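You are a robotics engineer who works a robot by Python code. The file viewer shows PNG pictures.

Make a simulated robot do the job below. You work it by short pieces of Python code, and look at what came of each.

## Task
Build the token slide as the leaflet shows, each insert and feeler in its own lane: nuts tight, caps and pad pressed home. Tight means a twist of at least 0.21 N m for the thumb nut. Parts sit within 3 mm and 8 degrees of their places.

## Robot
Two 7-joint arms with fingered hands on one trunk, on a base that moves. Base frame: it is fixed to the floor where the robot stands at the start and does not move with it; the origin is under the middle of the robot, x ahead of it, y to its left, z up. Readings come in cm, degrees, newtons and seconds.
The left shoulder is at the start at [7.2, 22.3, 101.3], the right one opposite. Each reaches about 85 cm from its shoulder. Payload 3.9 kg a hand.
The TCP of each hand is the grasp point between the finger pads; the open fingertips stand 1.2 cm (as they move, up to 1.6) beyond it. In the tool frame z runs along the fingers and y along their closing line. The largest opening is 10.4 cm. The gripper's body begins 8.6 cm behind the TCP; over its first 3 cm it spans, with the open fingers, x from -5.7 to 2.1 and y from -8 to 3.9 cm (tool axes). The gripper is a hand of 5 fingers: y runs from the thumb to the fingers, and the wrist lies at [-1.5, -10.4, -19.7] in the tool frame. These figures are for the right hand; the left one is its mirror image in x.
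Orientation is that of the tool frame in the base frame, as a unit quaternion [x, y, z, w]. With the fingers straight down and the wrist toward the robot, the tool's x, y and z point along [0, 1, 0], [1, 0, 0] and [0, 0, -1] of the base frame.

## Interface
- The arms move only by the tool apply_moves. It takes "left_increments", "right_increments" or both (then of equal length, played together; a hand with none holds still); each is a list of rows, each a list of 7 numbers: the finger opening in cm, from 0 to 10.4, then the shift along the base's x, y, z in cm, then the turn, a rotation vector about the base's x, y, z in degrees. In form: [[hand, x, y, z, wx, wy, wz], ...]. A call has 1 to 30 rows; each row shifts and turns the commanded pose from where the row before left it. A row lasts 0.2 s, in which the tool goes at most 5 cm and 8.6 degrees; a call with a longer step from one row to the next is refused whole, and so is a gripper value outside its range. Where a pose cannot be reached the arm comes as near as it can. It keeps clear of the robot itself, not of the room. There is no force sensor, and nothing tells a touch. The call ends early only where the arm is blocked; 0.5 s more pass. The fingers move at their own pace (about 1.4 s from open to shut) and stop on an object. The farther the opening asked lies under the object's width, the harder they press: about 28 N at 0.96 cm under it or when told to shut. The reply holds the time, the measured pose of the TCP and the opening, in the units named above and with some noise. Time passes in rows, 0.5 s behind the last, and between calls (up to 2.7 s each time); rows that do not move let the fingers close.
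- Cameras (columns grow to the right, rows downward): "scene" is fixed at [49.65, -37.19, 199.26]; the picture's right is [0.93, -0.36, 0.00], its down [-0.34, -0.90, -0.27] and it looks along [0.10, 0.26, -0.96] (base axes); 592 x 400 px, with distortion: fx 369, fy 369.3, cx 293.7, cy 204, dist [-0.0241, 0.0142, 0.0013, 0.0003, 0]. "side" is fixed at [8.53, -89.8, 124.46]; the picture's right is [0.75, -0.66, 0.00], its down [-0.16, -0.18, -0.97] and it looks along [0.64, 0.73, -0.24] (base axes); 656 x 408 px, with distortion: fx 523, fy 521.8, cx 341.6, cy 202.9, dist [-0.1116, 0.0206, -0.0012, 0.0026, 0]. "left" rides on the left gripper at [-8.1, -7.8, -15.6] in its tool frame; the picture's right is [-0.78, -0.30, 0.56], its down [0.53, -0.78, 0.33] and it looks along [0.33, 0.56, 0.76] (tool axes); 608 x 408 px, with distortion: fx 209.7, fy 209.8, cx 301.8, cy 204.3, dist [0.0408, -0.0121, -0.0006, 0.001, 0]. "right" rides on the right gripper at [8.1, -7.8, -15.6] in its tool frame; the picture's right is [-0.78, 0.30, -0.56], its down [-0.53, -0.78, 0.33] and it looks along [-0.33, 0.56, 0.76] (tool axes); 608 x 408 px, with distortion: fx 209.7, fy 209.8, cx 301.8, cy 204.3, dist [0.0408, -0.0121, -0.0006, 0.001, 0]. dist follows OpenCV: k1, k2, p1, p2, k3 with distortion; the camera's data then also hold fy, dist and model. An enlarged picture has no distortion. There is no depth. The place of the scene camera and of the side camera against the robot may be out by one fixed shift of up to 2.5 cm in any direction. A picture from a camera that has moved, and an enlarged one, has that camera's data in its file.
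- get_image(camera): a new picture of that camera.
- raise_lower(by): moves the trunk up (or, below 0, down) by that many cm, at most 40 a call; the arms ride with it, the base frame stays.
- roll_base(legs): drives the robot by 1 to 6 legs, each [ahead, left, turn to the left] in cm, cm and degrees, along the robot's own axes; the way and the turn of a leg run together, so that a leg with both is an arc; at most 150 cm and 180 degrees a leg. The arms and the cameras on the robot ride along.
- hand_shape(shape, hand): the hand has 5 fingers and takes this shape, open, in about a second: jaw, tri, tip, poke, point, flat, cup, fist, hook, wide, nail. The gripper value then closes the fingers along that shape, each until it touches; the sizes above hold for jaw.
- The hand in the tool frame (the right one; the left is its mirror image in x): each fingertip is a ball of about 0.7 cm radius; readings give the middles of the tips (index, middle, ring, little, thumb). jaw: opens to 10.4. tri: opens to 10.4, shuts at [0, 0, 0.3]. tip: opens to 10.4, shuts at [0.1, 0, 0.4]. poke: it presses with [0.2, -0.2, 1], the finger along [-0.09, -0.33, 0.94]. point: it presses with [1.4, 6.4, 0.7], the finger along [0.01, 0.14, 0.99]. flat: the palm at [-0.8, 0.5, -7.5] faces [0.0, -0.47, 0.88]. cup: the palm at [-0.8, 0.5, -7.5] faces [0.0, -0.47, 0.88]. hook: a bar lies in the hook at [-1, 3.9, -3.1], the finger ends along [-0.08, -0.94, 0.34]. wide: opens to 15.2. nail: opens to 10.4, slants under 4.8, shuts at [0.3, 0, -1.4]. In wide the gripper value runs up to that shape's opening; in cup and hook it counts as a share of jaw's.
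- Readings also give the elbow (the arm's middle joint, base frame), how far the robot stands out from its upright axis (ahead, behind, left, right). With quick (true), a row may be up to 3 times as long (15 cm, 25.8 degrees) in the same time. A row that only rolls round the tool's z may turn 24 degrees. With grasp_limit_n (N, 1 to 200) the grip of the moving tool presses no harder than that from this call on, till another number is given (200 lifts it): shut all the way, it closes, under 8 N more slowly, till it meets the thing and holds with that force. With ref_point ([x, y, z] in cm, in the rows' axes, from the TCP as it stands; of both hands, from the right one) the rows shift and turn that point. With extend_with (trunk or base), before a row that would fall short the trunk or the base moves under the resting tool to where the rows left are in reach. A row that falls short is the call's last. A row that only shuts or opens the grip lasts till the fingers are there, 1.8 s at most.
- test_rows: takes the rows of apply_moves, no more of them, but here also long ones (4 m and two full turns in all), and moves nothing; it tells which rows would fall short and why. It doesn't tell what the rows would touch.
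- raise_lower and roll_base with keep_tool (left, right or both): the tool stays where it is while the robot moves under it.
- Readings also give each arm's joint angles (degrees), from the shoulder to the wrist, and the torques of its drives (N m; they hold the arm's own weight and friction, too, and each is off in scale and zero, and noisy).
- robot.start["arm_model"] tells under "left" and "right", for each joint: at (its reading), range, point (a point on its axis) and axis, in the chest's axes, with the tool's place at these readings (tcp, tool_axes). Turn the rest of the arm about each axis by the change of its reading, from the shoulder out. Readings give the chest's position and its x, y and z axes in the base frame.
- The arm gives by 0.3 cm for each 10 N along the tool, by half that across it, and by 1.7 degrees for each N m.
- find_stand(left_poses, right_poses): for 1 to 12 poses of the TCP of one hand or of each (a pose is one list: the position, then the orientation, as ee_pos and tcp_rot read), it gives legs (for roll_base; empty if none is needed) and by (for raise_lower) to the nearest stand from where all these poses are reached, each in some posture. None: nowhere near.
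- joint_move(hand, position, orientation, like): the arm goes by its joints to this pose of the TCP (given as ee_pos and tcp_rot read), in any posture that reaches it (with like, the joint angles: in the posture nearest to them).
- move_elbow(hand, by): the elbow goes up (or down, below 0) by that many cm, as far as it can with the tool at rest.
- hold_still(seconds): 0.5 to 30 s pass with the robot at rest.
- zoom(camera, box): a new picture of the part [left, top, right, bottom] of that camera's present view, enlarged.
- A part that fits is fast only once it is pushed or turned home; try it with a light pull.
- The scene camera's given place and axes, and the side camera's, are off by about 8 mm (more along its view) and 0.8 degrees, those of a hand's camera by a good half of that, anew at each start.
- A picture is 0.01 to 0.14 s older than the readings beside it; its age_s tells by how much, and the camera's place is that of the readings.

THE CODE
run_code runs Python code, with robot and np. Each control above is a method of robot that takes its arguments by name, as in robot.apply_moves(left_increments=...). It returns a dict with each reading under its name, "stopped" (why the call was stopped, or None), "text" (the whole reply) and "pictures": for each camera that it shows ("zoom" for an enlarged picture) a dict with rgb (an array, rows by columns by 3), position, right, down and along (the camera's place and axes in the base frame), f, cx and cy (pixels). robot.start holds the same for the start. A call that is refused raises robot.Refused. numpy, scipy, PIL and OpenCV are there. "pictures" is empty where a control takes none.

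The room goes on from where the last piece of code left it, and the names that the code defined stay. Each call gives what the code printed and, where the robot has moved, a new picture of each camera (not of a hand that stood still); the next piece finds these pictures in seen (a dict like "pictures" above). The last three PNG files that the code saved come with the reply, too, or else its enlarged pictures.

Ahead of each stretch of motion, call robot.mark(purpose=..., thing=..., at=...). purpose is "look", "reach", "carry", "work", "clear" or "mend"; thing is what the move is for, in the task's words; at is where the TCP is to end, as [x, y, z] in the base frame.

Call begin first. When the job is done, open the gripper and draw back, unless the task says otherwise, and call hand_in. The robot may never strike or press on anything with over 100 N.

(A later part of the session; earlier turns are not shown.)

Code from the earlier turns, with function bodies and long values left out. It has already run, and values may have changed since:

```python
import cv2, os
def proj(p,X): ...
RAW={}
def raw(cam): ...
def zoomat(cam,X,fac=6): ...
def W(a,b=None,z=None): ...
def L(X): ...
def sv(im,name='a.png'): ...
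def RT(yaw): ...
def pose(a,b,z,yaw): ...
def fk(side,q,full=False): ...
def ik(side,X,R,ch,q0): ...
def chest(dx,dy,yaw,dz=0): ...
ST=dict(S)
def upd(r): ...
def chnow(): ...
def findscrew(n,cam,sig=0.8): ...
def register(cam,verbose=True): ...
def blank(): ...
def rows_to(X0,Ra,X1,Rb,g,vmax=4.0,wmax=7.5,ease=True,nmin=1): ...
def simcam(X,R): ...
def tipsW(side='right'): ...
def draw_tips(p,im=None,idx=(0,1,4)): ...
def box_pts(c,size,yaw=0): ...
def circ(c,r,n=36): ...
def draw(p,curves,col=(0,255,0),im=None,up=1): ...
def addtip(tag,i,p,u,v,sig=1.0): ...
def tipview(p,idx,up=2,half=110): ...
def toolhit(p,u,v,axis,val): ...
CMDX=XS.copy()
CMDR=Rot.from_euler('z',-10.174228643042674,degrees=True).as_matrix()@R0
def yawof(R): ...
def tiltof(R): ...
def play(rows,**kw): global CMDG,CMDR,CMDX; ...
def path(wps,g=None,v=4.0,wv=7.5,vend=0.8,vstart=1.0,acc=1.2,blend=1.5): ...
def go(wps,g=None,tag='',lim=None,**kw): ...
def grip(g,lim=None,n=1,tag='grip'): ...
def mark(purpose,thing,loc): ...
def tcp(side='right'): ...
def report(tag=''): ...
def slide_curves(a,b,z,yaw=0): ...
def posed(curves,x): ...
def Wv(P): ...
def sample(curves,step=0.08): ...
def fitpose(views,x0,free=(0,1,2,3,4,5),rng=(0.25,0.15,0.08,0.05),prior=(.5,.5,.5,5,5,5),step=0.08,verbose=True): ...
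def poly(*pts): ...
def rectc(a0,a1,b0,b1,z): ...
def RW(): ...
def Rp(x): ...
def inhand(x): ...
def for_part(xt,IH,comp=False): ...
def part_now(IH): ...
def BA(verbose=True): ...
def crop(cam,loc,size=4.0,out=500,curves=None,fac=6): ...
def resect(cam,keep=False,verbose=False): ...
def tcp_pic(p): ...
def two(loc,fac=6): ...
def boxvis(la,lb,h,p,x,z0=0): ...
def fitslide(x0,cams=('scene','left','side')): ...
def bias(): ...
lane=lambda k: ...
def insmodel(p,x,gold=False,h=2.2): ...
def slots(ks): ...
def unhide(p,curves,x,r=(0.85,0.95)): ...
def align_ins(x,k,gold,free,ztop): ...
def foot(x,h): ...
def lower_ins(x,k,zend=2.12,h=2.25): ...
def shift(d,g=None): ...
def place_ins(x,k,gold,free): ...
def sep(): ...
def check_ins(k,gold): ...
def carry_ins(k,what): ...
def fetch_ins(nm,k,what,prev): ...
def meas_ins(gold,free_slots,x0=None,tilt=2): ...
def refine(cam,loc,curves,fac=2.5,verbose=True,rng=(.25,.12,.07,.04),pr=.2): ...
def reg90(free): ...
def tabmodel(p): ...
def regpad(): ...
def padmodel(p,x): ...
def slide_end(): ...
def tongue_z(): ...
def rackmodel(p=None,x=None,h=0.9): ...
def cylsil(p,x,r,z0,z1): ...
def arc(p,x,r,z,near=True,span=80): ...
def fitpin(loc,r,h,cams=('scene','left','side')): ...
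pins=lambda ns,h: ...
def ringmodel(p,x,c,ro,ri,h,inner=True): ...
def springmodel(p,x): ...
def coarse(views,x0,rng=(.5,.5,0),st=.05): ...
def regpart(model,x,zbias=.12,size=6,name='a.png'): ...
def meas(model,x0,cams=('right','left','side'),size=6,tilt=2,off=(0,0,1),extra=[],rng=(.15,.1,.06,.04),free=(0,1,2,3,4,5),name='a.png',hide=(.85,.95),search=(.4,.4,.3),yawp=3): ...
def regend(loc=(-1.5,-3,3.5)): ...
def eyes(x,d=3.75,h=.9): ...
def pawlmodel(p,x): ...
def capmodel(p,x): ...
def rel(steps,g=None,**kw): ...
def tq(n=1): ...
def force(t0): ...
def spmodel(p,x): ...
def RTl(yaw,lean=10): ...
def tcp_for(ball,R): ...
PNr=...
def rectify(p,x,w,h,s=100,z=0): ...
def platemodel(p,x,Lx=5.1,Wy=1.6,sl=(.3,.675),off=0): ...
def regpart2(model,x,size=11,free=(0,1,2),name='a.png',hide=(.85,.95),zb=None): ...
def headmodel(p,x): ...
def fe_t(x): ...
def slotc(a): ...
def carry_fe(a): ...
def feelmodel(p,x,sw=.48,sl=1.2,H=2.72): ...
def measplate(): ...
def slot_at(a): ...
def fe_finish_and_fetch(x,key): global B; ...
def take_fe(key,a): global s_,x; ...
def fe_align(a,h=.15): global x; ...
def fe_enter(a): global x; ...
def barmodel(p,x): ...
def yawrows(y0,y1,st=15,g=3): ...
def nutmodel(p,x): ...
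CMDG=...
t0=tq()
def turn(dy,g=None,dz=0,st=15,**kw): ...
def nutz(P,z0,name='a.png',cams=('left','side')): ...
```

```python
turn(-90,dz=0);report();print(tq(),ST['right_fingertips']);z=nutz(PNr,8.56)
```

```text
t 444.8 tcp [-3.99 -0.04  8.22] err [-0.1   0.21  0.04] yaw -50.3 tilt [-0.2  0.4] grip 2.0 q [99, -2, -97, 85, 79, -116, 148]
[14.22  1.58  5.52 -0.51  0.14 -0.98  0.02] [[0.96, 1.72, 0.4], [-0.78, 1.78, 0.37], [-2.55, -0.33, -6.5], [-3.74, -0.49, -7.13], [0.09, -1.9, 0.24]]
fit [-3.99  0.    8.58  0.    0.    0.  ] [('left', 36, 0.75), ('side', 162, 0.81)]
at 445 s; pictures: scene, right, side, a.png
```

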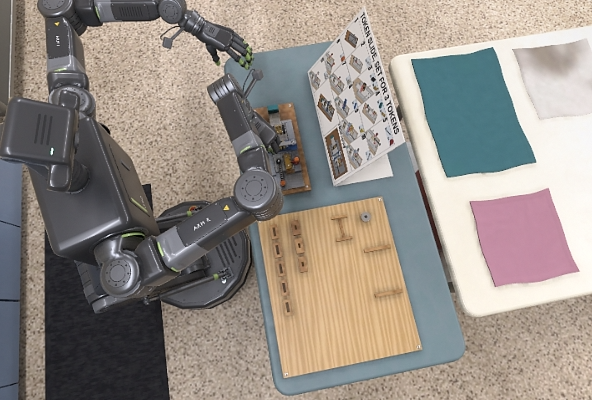

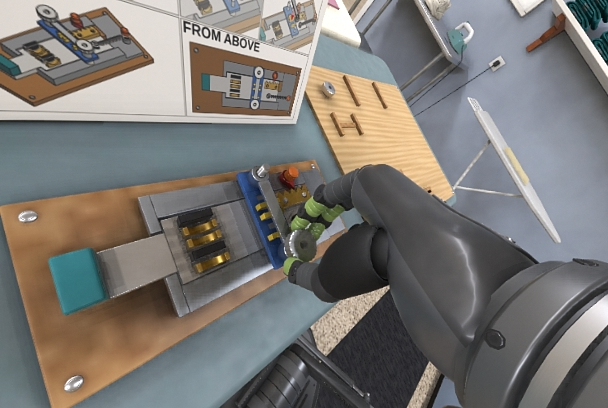

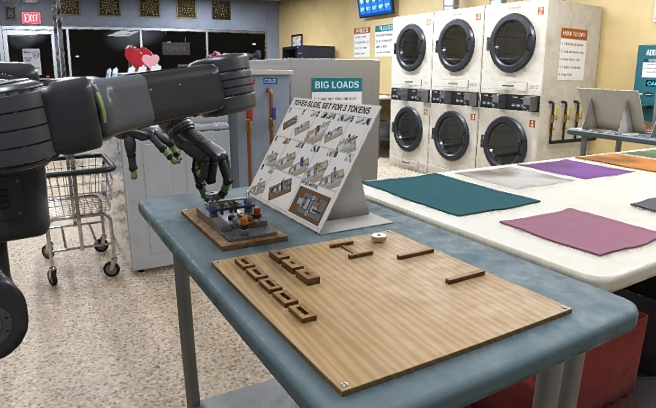

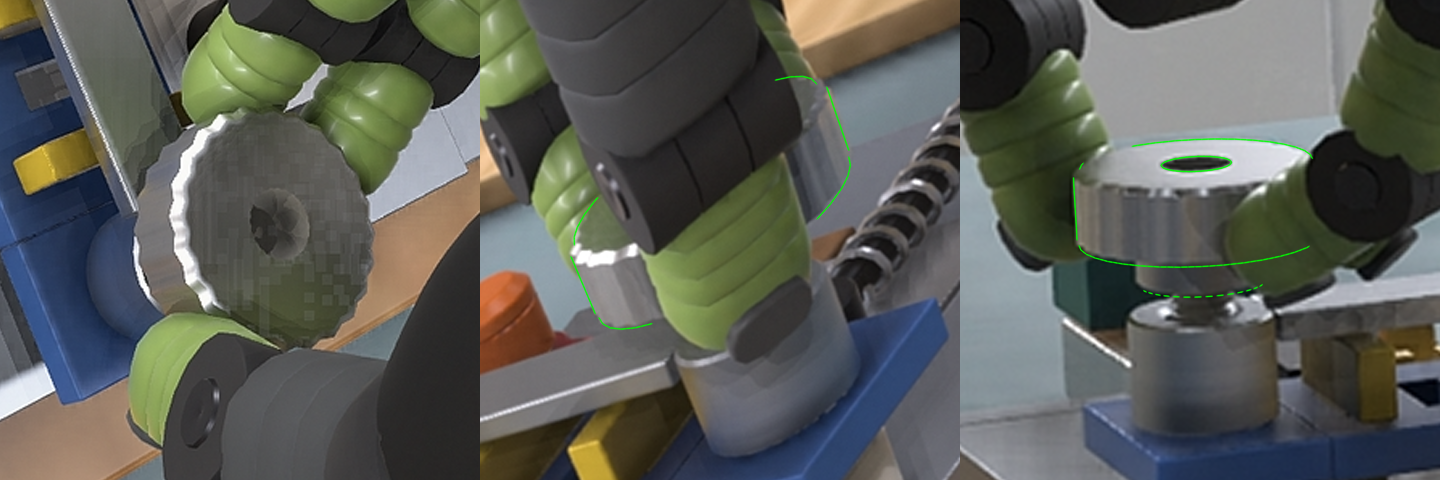

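```python
def trows(dy,g,dz=0,st=16):
    n=max(2,int(np.ceil(abs(dy)/st))+1);w=np.ones(n);w[0]=w[-1]=.5;w/=w.sum()
    return [[g,0,0,float(dz*k),0,0,float(dy*k)] for k in w]
def stroke(P,ztop,Ya=150,Yb=-30,lim=10,Bz=.13,dxy=(0,0)):
    y=yawof(CMDR);dz=(ztop-.12-Bz)-L(CMDX)[2]
    back=trows(Ya-y,3.8,dz,st=22);d=RW()@np.r_[dxy,0]
    for r_ in back: r_[1]+=float(d[0]/len(back));r_[2]+=float(d[1]/len(back))
    rows=[[3.8,0,0,0,0,0,0]]+back+[[0,0,0,0,0,0,0]]+trows(Yb-Ya,0,-.06,st=17)
    play(rows,grasp_limit_n=lim);report(str(len(rows)));print('  ',tq(),[ST['right_fingertips'][i] for i in(0,1,4)])
    return nutz(P,ztop-.06)
print(robot.test_rows(right_increments=trows(200,3.8,st=22)+trows(-180,0))['text'][:100])
z=stroke(PNr,z)
```

```text
every row is in reach
right fingertips at the last pose, as now bent (base frame): [[61.6, 8.3, 97.7
25 t 452.3 tcp [-4.   0.   8.4] err [-0.11  0.25  0.13] yaw -30.3 tilt [-0.3  0. ] grip 2.07 q [106, 2, -102, 95, 77, -104, 136]
   [14.81  3.14  4.87 -1.08 -0.49 -1.35  0.04] [[0.94, 1.74, 0.43], [-0.89, 1.8, 0.38], [0.0, -1.88, 0.31]]
fit [-3.99  0.    8.52  0.    0.    0.  ] [('left', 44, 0.84), ('side', 151, 0.78)]
at 452 s; pictures: scene, right, side, a.png
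```

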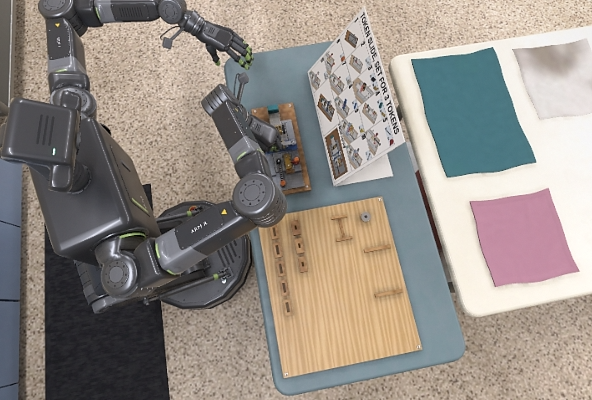

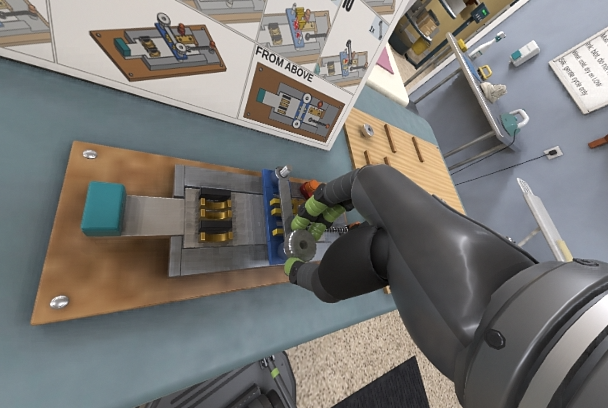

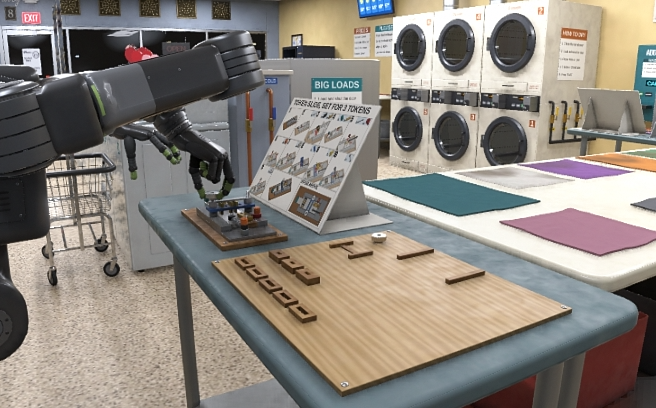

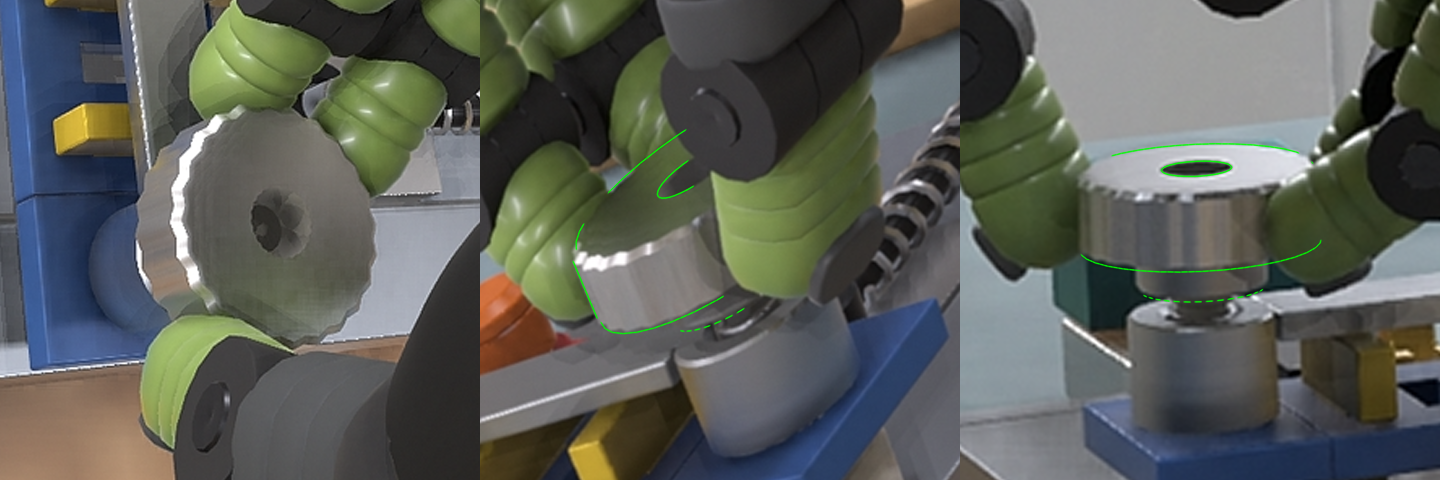

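```python
for i in range(3):
    zp=z;z=stroke(PNr,z)
    if zp-z<.025: break
```

```text
24 t 459.5 tcp [-3.86 -0.08  8.28] err [0.03 0.17 0.07] yaw -30.1 tilt [-0.1  0.1] grip 2.46 q [105, 2, -102, 95, 76, -104, 136]
   [14.86  1.74  6.06 -1.02 -0.33 -0.91  0.  ] [[0.97, 1.69, 0.41], [-0.81, 1.75, 0.28], [-0.03, -1.9, 0.19]]
fit [-3.99  0.    8.46  0.    0.    0.  ] [('left', 53, 0.77), ('side', 140, 0.66)]
24 t 467.0 tcp [-3.83 -0.1   8.11] err [ 0.06  0.15 -0.05] yaw -30.1 tilt [-0.1 -0. ] grip 1.94 q [106, 2, -103, 95, 77, -103, 136]
   [14.85  2.49  5.65 -0.42  0.14 -1.35 -0.12] [[0.97, 1.69, 0.41], [-0.82, 1.69, 0.46], [0.09, -2.05, 0.21]]
fit [-3.99  0.    8.4   0.    0.    0.  ] [('left', 71, 0.86), ('side', 146, 0.79)]
24 t 474.5 tcp [-3.81 -0.1   8.04] err [ 0.08  0.15 -0.04] yaw -30.2 tilt [-0.2 -0.1] grip 2.04 q [105, 2, -103, 95, 76, -104, 136]
   [15.55  2.58  5.49 -1.44 -0.32 -1.46 -0.02] [[0.94, 1.57, 0.43], [-0.95, 1.66, 0.31], [-0.01, -2.04, 0.3]]
fit [-3.99  0.    8.34  0.    0.    0.  ] [('left', 68, 0.9), ('side', 144, 0.67)]
at 474 s; pictures: scene, right, side, a.png
```

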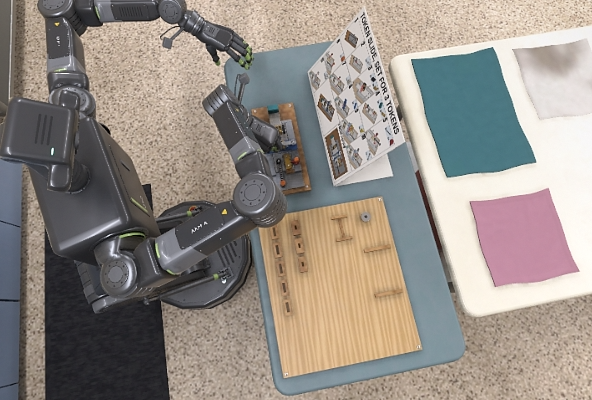

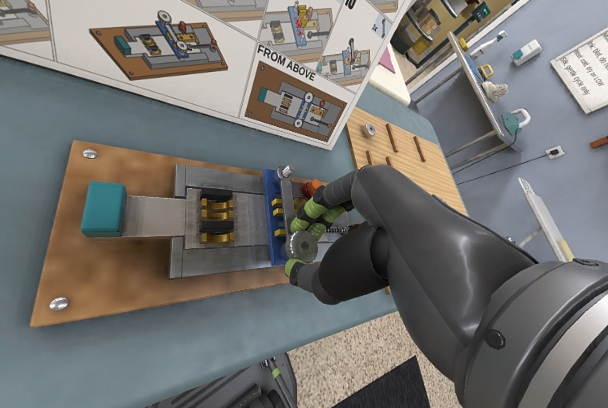

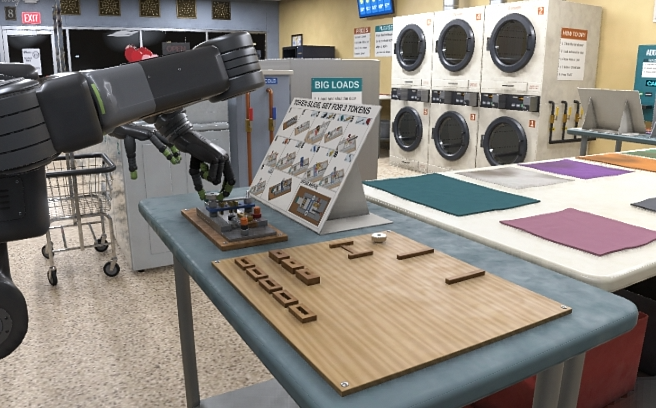

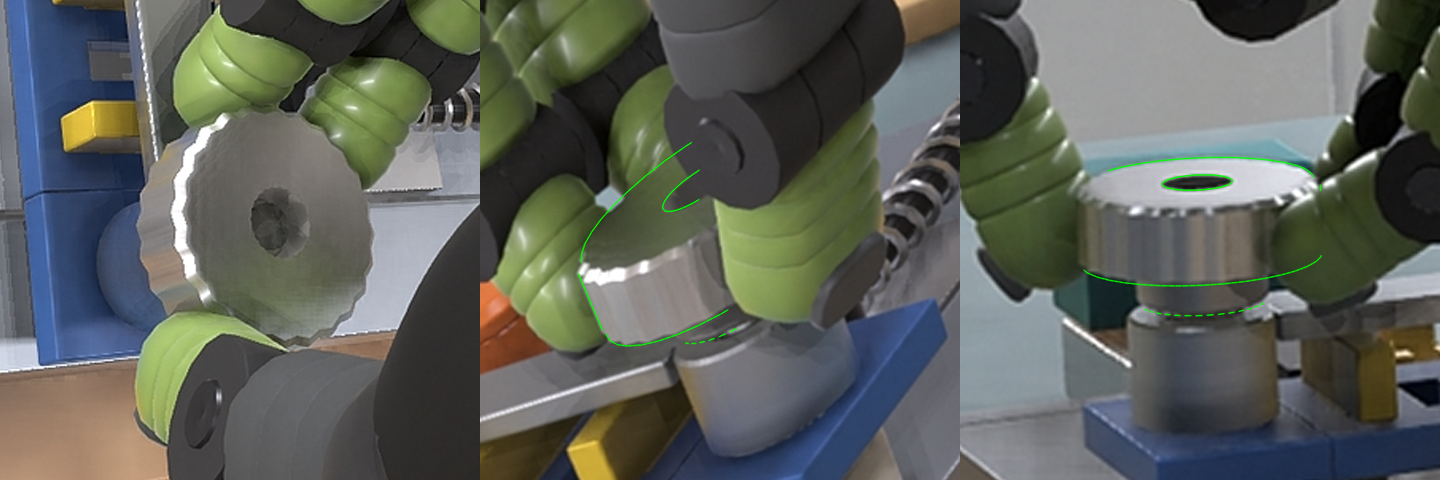

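```python
def tq7(n=8):
    v=[]
    for i in range(n):
        r=robot.get_image(camera='scene');v.append(r.get('right_joint torques',[np.nan]*7))
    return np.mean(v,0).round(2),np.std(v,0).round(2)
print(tq7())
X,Rt,pts,axs=fk('right',np.array(ST['right_joint angles']),True);print('J7 axis in tool',(Rt.T@axs[6]).round(2),'lever',(Rt.T@np.cross(axs[6],X-pts[6])).round(2))
def stroke(P,ztop,Ya=150,Yb=-30,lim=10,Bz=.05,dxy=(0,0)):
    y=yawof(CMDR);dz=(max(ztop-.12,8.2)-Bz)-L(CMDX)[2]
    back=trows(Ya-y,3.8,dz,st=22);d=RW()@np.r_[dxy,0]
    for r_ in back: r_[1]+=float(d[0]/len(back));r_[2]+=float(d[1]/len(back))
    rows=[[3.8,0,0,0,0,0,0]]+back+[[0,0,0,0,0,0,0]]+trows(Yb-Ya,0,-.05,st=17)
    play(rows,grasp_limit_n=lim);report(str(len(rows)));print('  ',tq(),[ST['right_fingertips'][i] for i in(0,1,4)])
    return nutz(P,ztop-.05)
z=stroke(PNr,z,dxy=(-.06,.04))
```

```text
(array([nan, nan, nan, nan, nan, nan, nan]), array([nan, nan, nan, nan, nan, nan, nan]))
J7 axis in tool [0.   0.62 0.79] lever [ 1.94  1.06 -0.84]
24 t 482.0 tcp [-3.95  0.    8.05] err [ 0.    0.21 -0.07] yaw -29.9 tilt [-0.1 -0.3] grip 2.0 q [106, 2, -103, 95, 77, -103, 136]
   [14.7   0.66  6.62 -0.9  -0.02 -0.46  0.04] [[0.89, 1.68, 0.45], [-0.9, 1.7, 0.36], [0.11, -1.94, 0.28]]
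fit [-3.99  0.    8.28  0.    0.    0.  ] [('left', 69, 0.81), ('side', 136, 0.76)]
at 482 s; pictures: scene, side, a.png
```

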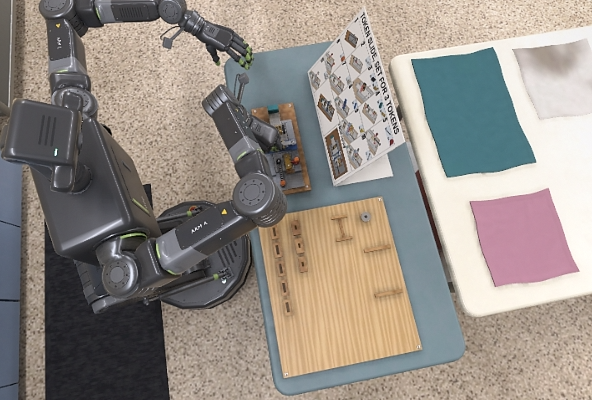

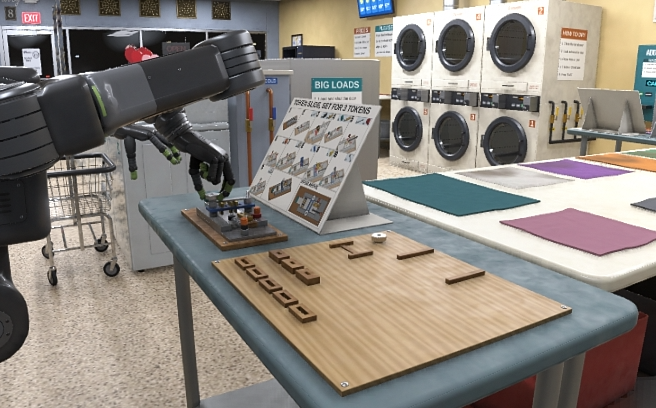

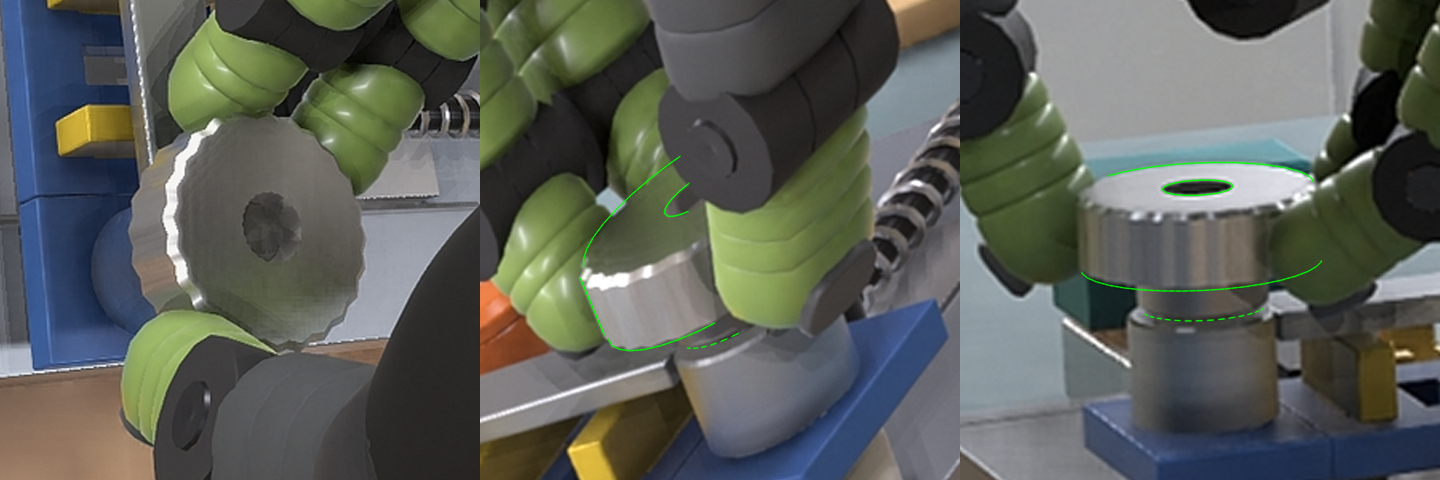

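```python
def regrip(ztop,Ya=150,lim=16,Bz=.0):
    y=yawof(CMDR);dz=(max(ztop-.12,8.18)-Bz)-L(CMDX)[2]
    play([[3.8,0,0,0,0,0,0]]+trows(Ya-y,3.8,dz,st=22)+[[0,0,0,0,0,0,0]],grasp_limit_n=lim);st_('closed')
def st_(tag=''):
    print(tag,'yaw %.0f'%yawof(CMDR),'tq',tq(),[ST['right_fingertips'][i] for i in(0,1,4)])
def creep(Yb=-30,step=45,stop=.3):
    while yawof(CMDR)>Yb+1:
        d=min(step,yawof(CMDR)-Yb);turn(-d,g=0,dz=-.06*d/180,st=15);st_()
        if abs(tq()[6])>stop: return True
    return False
regrip(z);done=creep(step=60);z=nutz(PNr,z-.04)
```

```text
closed yaw 150 tq [17.49  1.27  7.21  0.63  0.5   0.29  0.05] [[0.87, 1.52, 0.36], [-0.86, 1.51, 0.45], [-0.01, -2.22, 0.3]]
 yaw 90 tq [16.36  1.61  7.78  0.68  0.57  0.08  0.21] [[0.85, 1.45, 0.36], [-0.68, 1.51, 0.35], [-0.12, -2.14, 0.27]]
 yaw 30 tq [14.46 -0.13  6.82  0.6   0.19  0.22  0.07] [[0.91, 1.5, 0.43], [-0.92, 1.61, 0.54], [0.1, -2.07, 0.34]]
 yaw -30 tq [14.42 -0.36  6.97  0.16  0.17 -0.1   0.04] [[0.91, 1.5, 0.43], [-0.92, 1.61, 0.54], [0.1, -2.07, 0.34]]
fit [-3.99  0.    8.24  0.    0.    0.  ] [('left', 64, 0.98), ('side', 120, 0.53)]
at 491 s; pictures: scene, side, a.png
```

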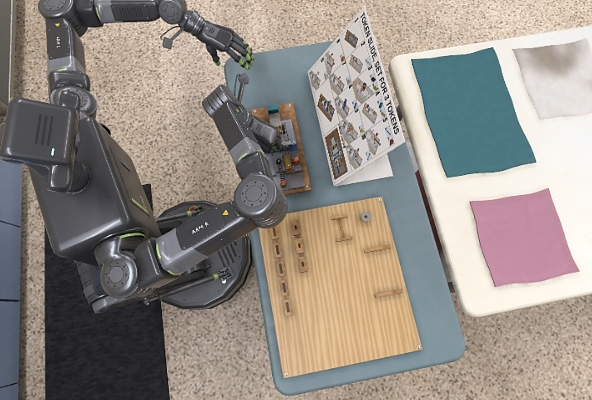

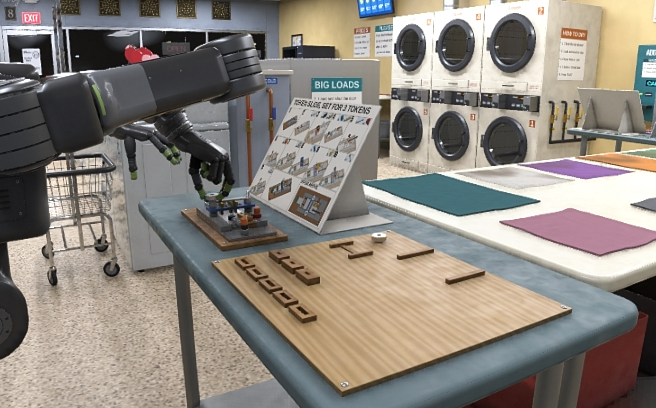

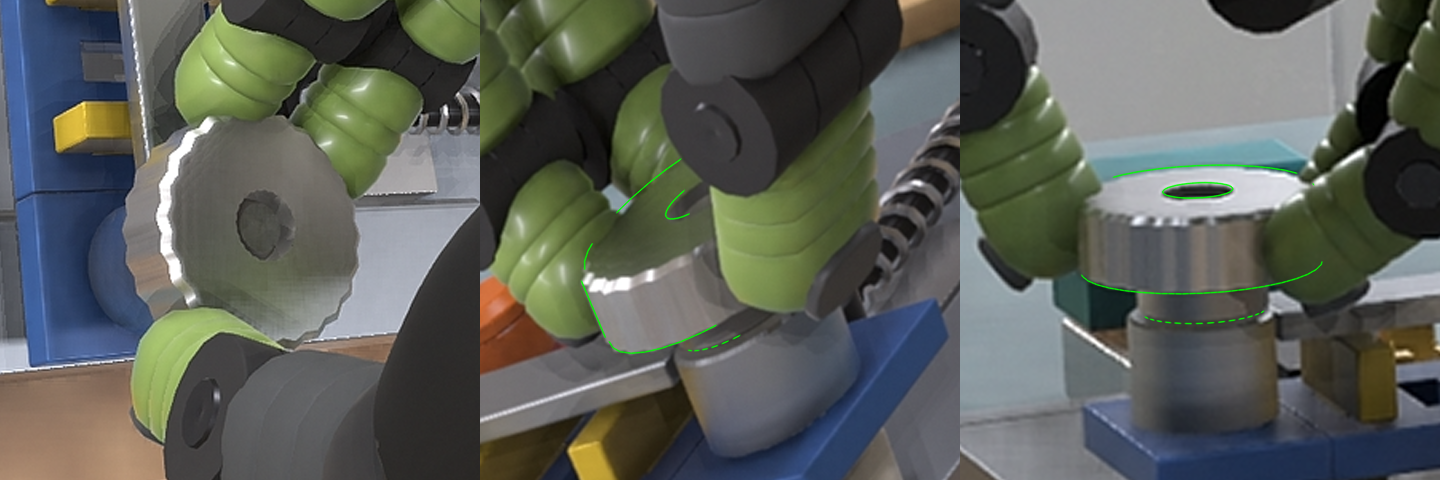

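```python
regrip(z);done=creep(step=45);z=nutz(PNr,z-.03)
```

```text
closed yaw 150 tq [17.28  0.96  6.85  0.4   0.61  0.2   0.02] [[0.99, 1.57, 0.43], [-0.77, 1.65, 0.37], [-0.03, -2.2, 0.3]]
 yaw 105 tq [16.14  1.45  7.86  0.03  0.15  0.54  0.06] [[0.87, 1.51, 0.47], [-0.85, 1.63, 0.37], [-0.09, -2.14, 0.24]]
 yaw 60 tq [15.01  1.02  7.94  0.24 -0.18  0.44  0.14] [[0.8, 1.53, 0.38], [-0.95, 1.77, 0.39], [0.0, -2.01, 0.27]]
 yaw 15 tq [15.7   0.77  7.05 -0.27 -0.34 -0.59  0.04] [[0.8, 1.53, 0.38], [-0.91, 1.75, 0.37], [-0.12, -1.99, 0.29]]
 yaw -30 tq [14.17  1.39  5.92 -0.03  0.28 -0.97 -0.01] [[0.89, 1.57, 0.37], [-0.91, 1.75, 0.37], [-0.11, -2.01, 0.32]]
fit [-3.99  0.    8.15  0.    0.    0.  ] [('left', 59, 0.8), ('side', 133, 0.65)]
at 501 s; pictures: scene, side, a.png
```

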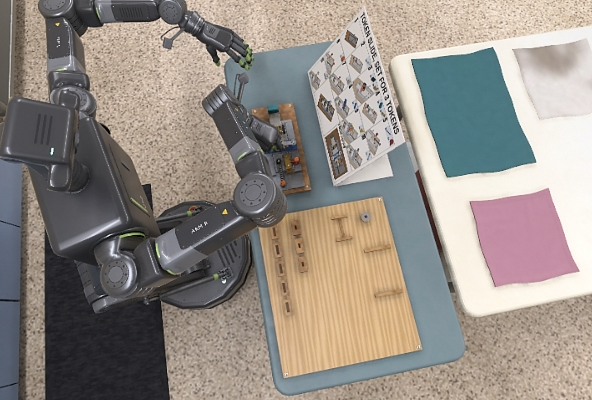

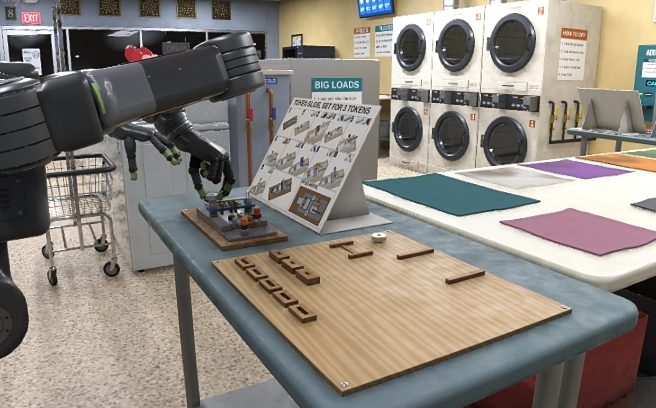

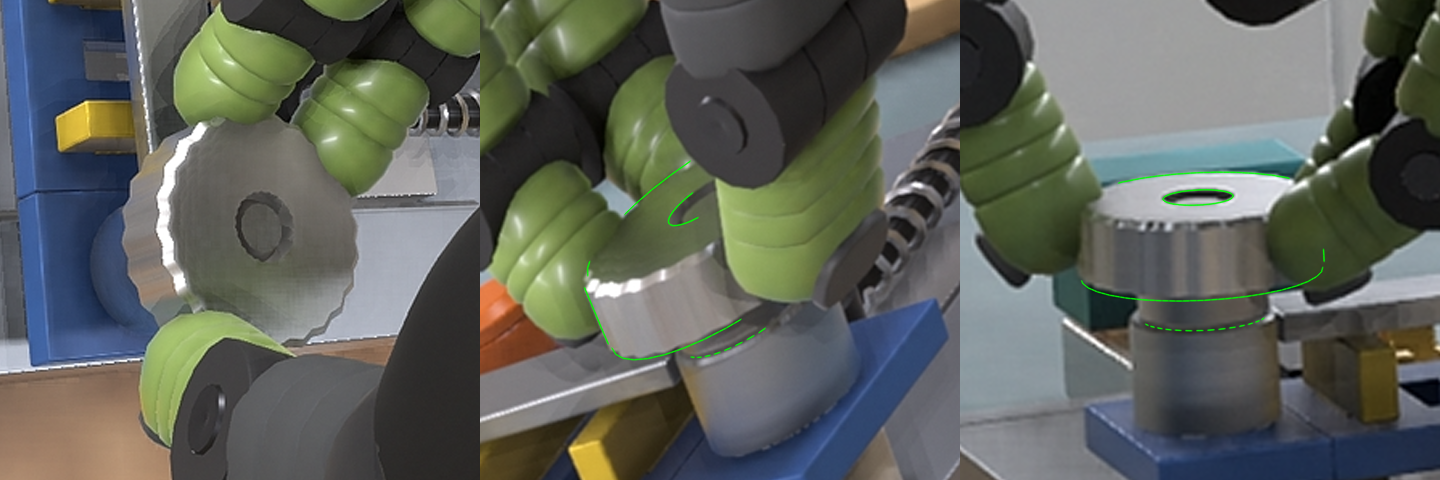

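```python
def regrip(ztop,Ya=150,lim=16,zc=8.07):
    y=yawof(CMDR);dz=zc-L(CMDX)[2]
    play([[3.8,0,0,0,0,0,0]]+trows(Ya-y,3.8,dz,st=22)+[[0,0,0,0,0,0,0]],grasp_limit_n=lim);st_('closed')
regrip(z);done=creep(step=36,stop=.28);z=nutz(PNr,z-.02)
```

```text
closed yaw 150 tq [17.69  1.37  7.02  0.39  0.48  0.13  0.03] [[0.89, 1.46, 0.39], [-0.93, 1.52, 0.42], [0.03, -2.16, 0.24]]
 yaw 114 tq [17.38  2.92  8.41 -1.35 -0.53  0.97  0.05] [[0.93, 1.21, 0.36], [-0.97, 1.54, 0.47], [-0.19, -2.07, 0.23]]
 yaw 78 tq [16.86  4.21  7.13 -1.93 -0.97 -0.15  0.12] [[0.93, 1.21, 0.36], [-0.7, 1.71, 0.52], [-0.19, -2.07, 0.23]]
 yaw 42 tq [16.17  7.65  4.21 -3.06 -0.89 -3.45 -0.41] [[0.84, 0.86, 0.23], [-0.81, 1.77, 0.49], [0.58, -1.53, 0.08]]
fit [-3.99  0.    8.14  0.    0.    0.  ] [('left', 54, 0.89), ('side', 143, 0.58)]
at 510 s; pictures: scene, right, side, a.png
```

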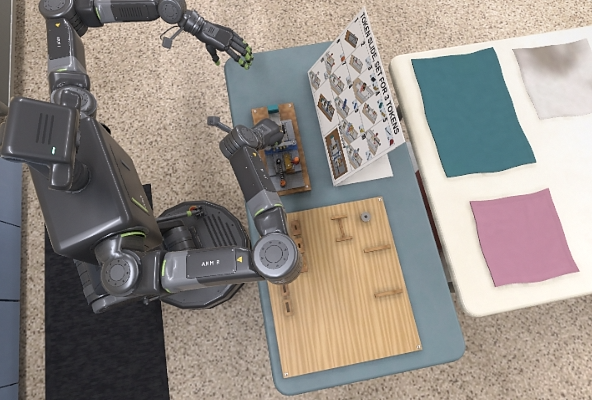

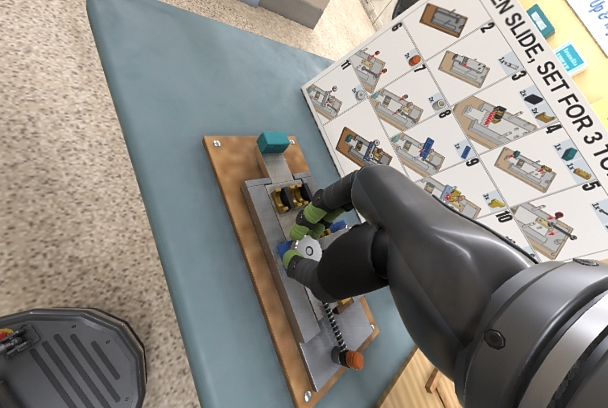

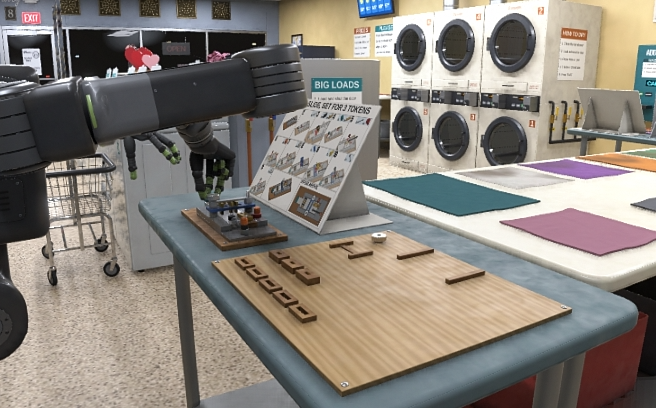

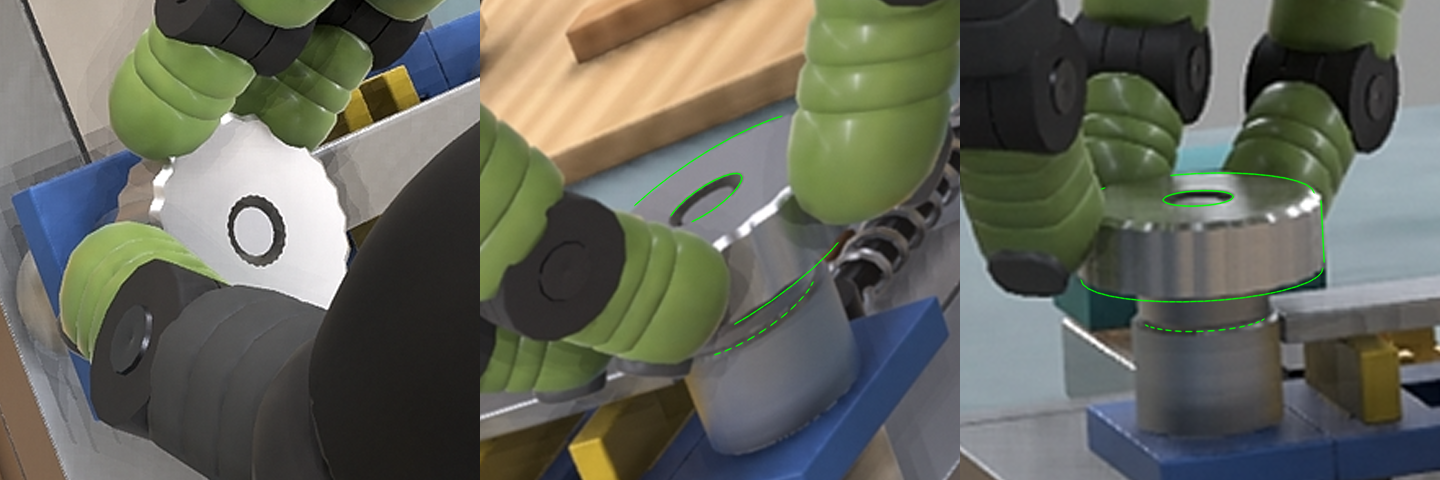

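```python
def wrench(ta,tb,P,q=None):
    """what the hand exerts, about the point P (local), in the work frame"""
    q=np.array(ST['right_joint angles']) if q is None else q
    X,Rt,pts,axs=fk('right',q,True);Xw,Rw=tcp();Rc=Rw@Rt.T
    pw=(pts-X)@Rc.T+Xw;aw=axs@Rc.T
    J=np.c_[np.cross(aw,(W(P)-pw)/100),aw];sg=np.array([.5,.5,.3,.25,.1,.1,.05])
    A=np.vstack([J/sg[:,None],np.c_[np.zeros((2,3)),np.eye(3)[:2]/.15]]);b=np.r_[(ta-tb)/sg,0,0]
    w=np.linalg.lstsq(A,b,rcond=None)[0];C=np.linalg.inv(A.T@A)
    return (RW().T@w[:3]).round(1),(RW().T@w[3:]).round(2),round(float(np.sqrt(C[5,5])),2)
report();ta=tq();qa=np.array(ST['right_joint angles']);pa_=tcp()
play([[3.8,0,0,0,0,0,0]]*2);report();tb=tq();print(ta,tb)
print(wrench(ta,tb,np.r_[PNr,7.8]))
z=nutz(PNr,8.14)
```

```text
t 510.1 tcp [-4.6   0.72  8.21] err [-0.65  0.93  0.17] yaw 43.1 tilt [ 0.3 -1. ] grip 1.76 q [102, 25, -99, 114, 61, -64, 71]
 t 511.8 tcp [-4.08 -0.03  8.26] err [-0.13  0.18  0.22] yaw 42.2 tilt [-0.2 -0. ] grip 4.0 q [102, 25, -100, 113, 61, -66, 71]
[16.17  7.65  4.21 -3.06 -0.89 -3.45 -0.41] [14.82  0.79  7.37 -0.67 -0.7   0.25  0.09]
(array([  5.2, -15.9,   2.3]), array([-0.02,  0.08,  0.17]), 0.11)
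fit [-3.99  0.    8.14  0.    0.    0.  ] [('left', 98, 0.89), ('side', 162, 0.67)]
at 512 s; pictures: scene, right, side, a.png
```

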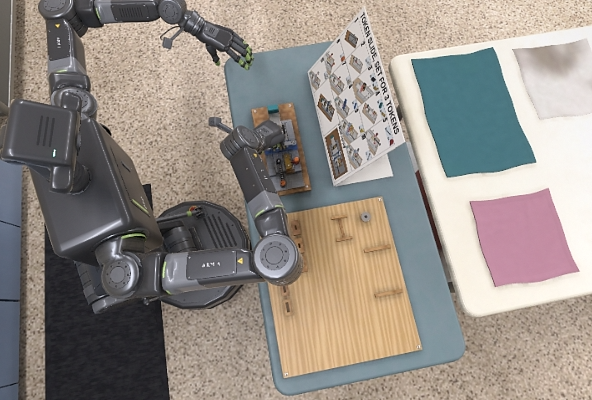

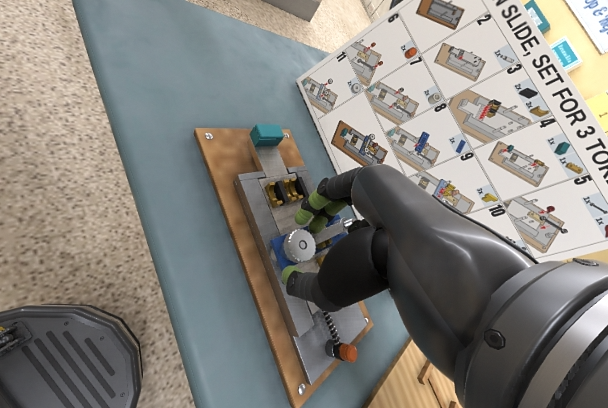

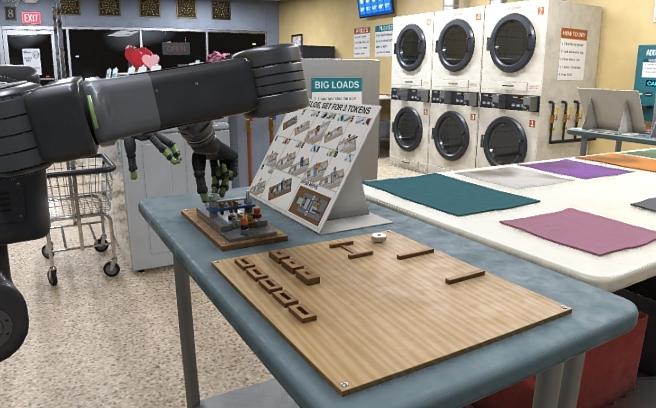

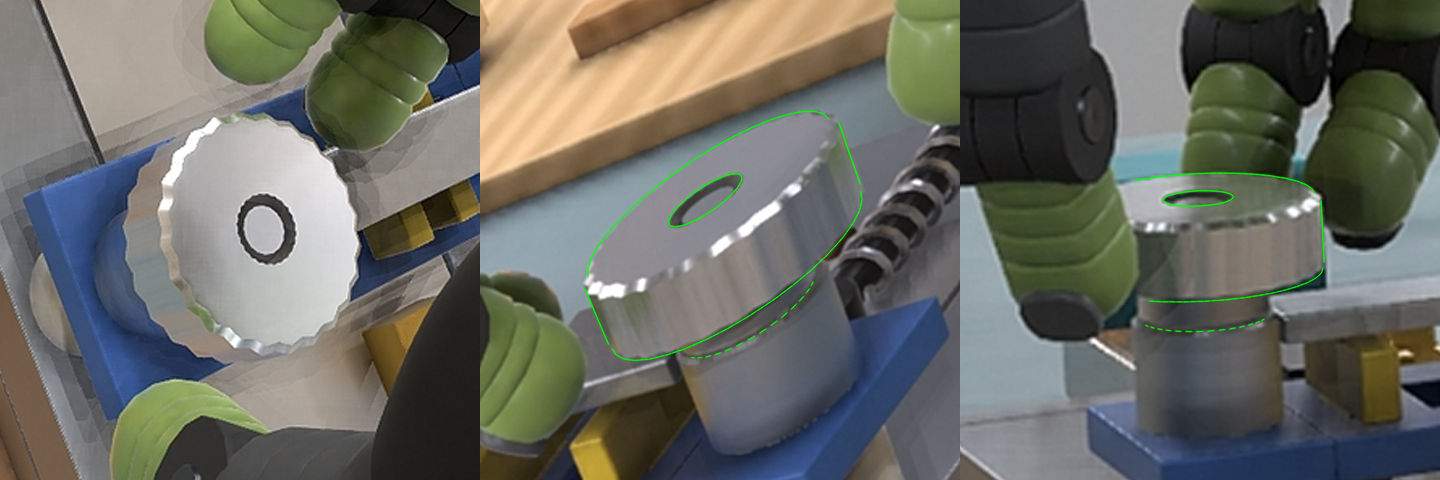

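```python
STR=[]
def strip(P,zt=8.14,cam='right'):
    if cam=='right':
        resect('right')
        p=zoomat('right',W(np.r_[P,zt]),6);x0=np.r_[P,zt,0,0,0];m=unhide(p,nutmodel(p,x0),x0)
        x=fitpose([(p,m)],coarse([(p,m)],x0,(.4,.4,0)),free=(0,1),rng=(.08,.05),step=.04,verbose=False)
    else:
        p=zoomat(cam,W(np.r_[P,zt]),6);x=np.r_[P,zt,0,0,0]
    t,r=np.meshgrid(np.radians(np.arange(0,360,.25)),np.linspace(1.65,1.2,60))
    q=proj(p,Wv(np.c_[x[0]+(r*np.cos(t)).ravel(),x[1]+(r*np.sin(t)).ravel(),np.full(t.size,zt-.02)])).reshape(*t.shape,2).astype('float32')
    im=cv2.remap(np.asarray(p['rgb']).astype('uint8'),q[...,0],q[...,1],cv2.INTER_CUBIC)
    for a in range(0,360,15): cv2.line(im,(a*4,54),(a*4,59),(255,0,0),1)
    return im
def snap(P):
    raw('right');raw('left');resect('left');STR.append((strip(P),strip(P,cam='left')))
def showstr(): sv(np.vstack([s[0] for s in STR]+[np.zeros((10,1440,3),'uint8')]+[s[1] for s in STR]),'b.png')
mark('work','thumb nut',np.r_[PNr,8.0])
y=yawof(CMDR);rows=trows(105-y,3.8,0,st=20);d=RW()@np.array([.03,.03,0])
for r_,k in zip(rows[-2:],(.5,.5)): r_[1]+=d[0]*k;r_[2]+=d[1]*k;r_[3]+=-.2*k
play(rows);report();tb=tq();snap(PNr)
grip(0,lim=200);ta=tq();print(wrench(ta,tb,np.r_[PNr,7.7]));snap(PNr);showstr();z=nutz(PNr,8.14)
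```

```text
t 514.1 tcp [-4.13  0.13  8.02] err [-0.21  0.31  0.19] yaw 105.1 tilt [-0. -0.] grip 4.0 q [95, 27, -91, 94, 108, -56, -28]
grip t 515.5 tcp [-4.15  0.16  8.05] err [-0.23  0.34  0.21] yaw 105.1 tilt [-0. -0.] grip 2.48 q [95, 27, -91, 94, 108, -56, -28]
  tips [[0.89, 1.57, 0.39], [-0.91, 1.77, 0.35], [-2.57, -0.72, -5.54], [-3.59, -0.76, -6.26], [-0.01, -2.08, 0.23]]
(array([-0.1, -0.2, -1. ]), array([ 0.12, -0.08, -0.09]), 0.11)
fit [-3.99  0.    8.15  0.    0.    0.  ] [('left', 39, 0.9), ('side', 102, 0.71)]
at 515 s; pictures: scene, right, side, b.png, a.png
```

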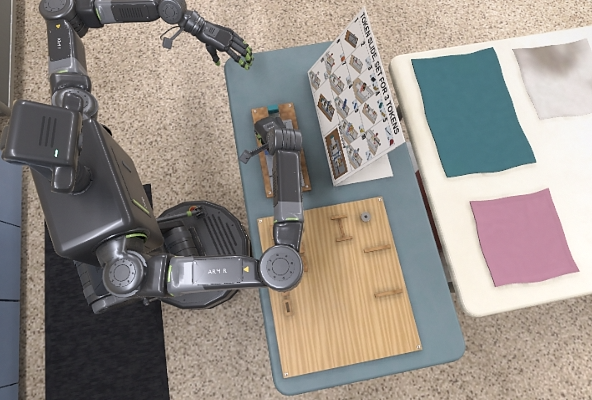

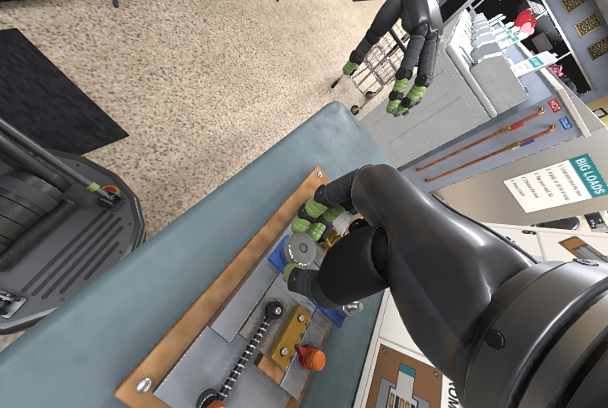

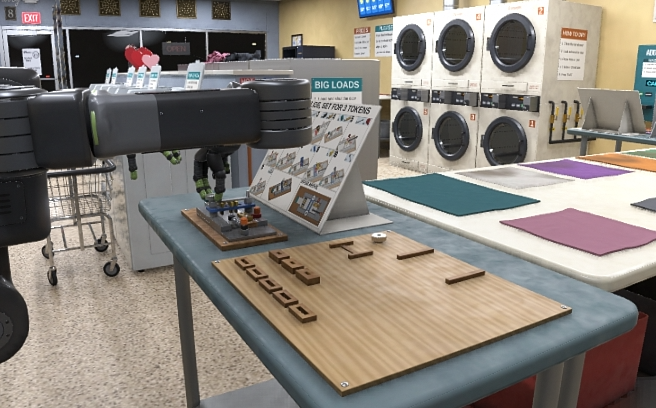

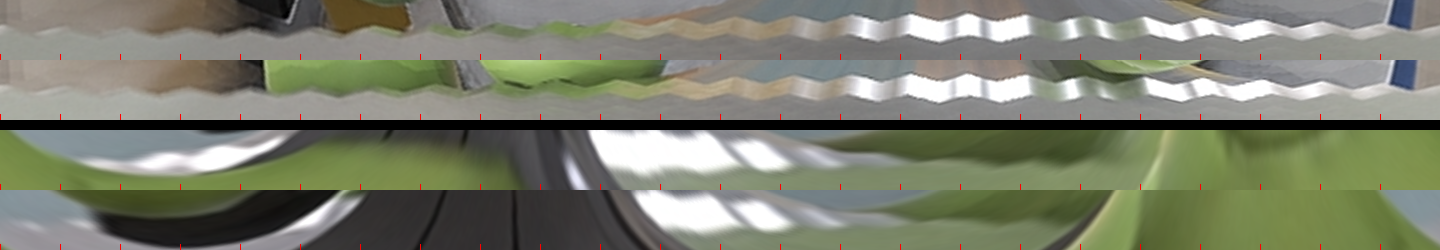

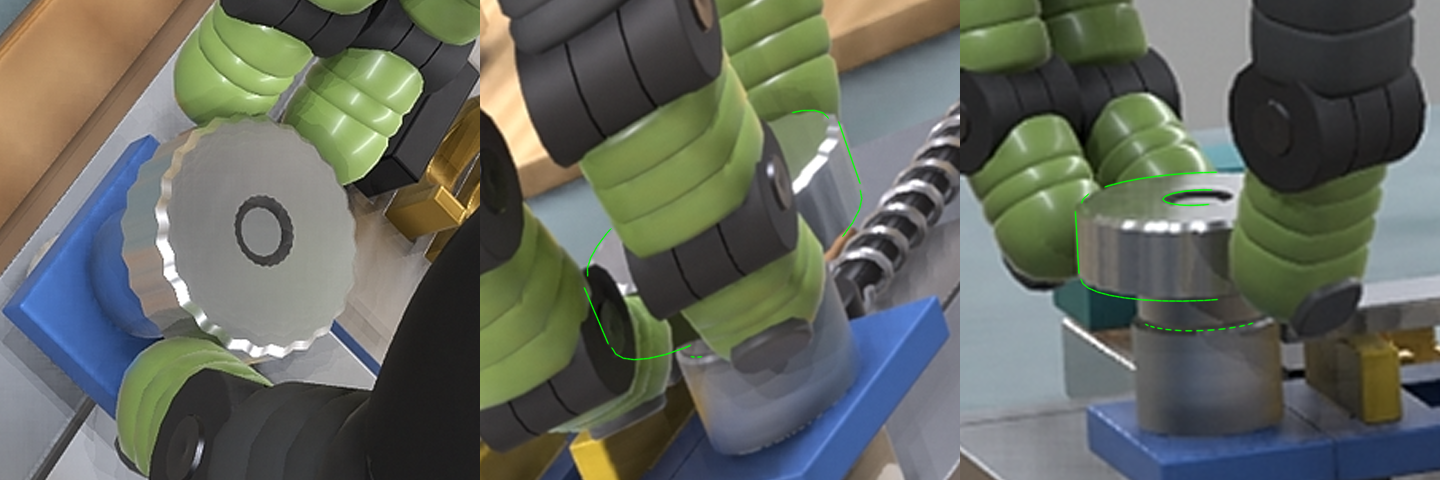

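```python
tb=(ta+tb)/2
for i in range(3):
    play([[0,0,0,0,0,0,-6.]]);snap(PNr)
    print('yaw cmd %.1f read %.1f'%(yawof(CMDR),yawof(tcp()[1])),tq(),wrench(tq(),tb,np.r_[PNr,7.7]),[ST['right_fingertips'][i] for i in(0,1,4)])
showstr()
```

```text
yaw cmd 99.0 read 99.4 [15.96  0.76  8.2  -1.09 -0.16  0.9   0.01] (array([ 2.1,  1.4, -0.7]), array([-0.01,  0.01, -0.01]), 0.11) [[1.0, 1.43, 0.34], [-0.96, 1.46, 0.38], [-0.1, -1.97, 0.2]]
yaw cmd 93.0 read 93.6 [16.53  0.85  7.75 -1.27 -0.17  0.92  0.2 ] (array([ 2. ,  1.7, -1.1]), array([-0.01, -0.03, -0.28]), 0.11) [[0.9, 1.39, 0.3], [-1.1, 1.51, 0.31], [-0.29, -1.96, 0.2]]
yaw cmd 87.0 read 87.9 [16.6   1.92  7.86 -1.46 -0.63  1.    0.2 ] (array([ 3.1,  2. , -1.3]), array([ 0.06, -0.18, -0.4 ]), 0.11) [[0.95, 1.3, 0.24], [-1.06, 1.61, 0.26], [-0.5, -1.84, 0.16]]
at 518 s; pictures: scene, right, side, b.png
```

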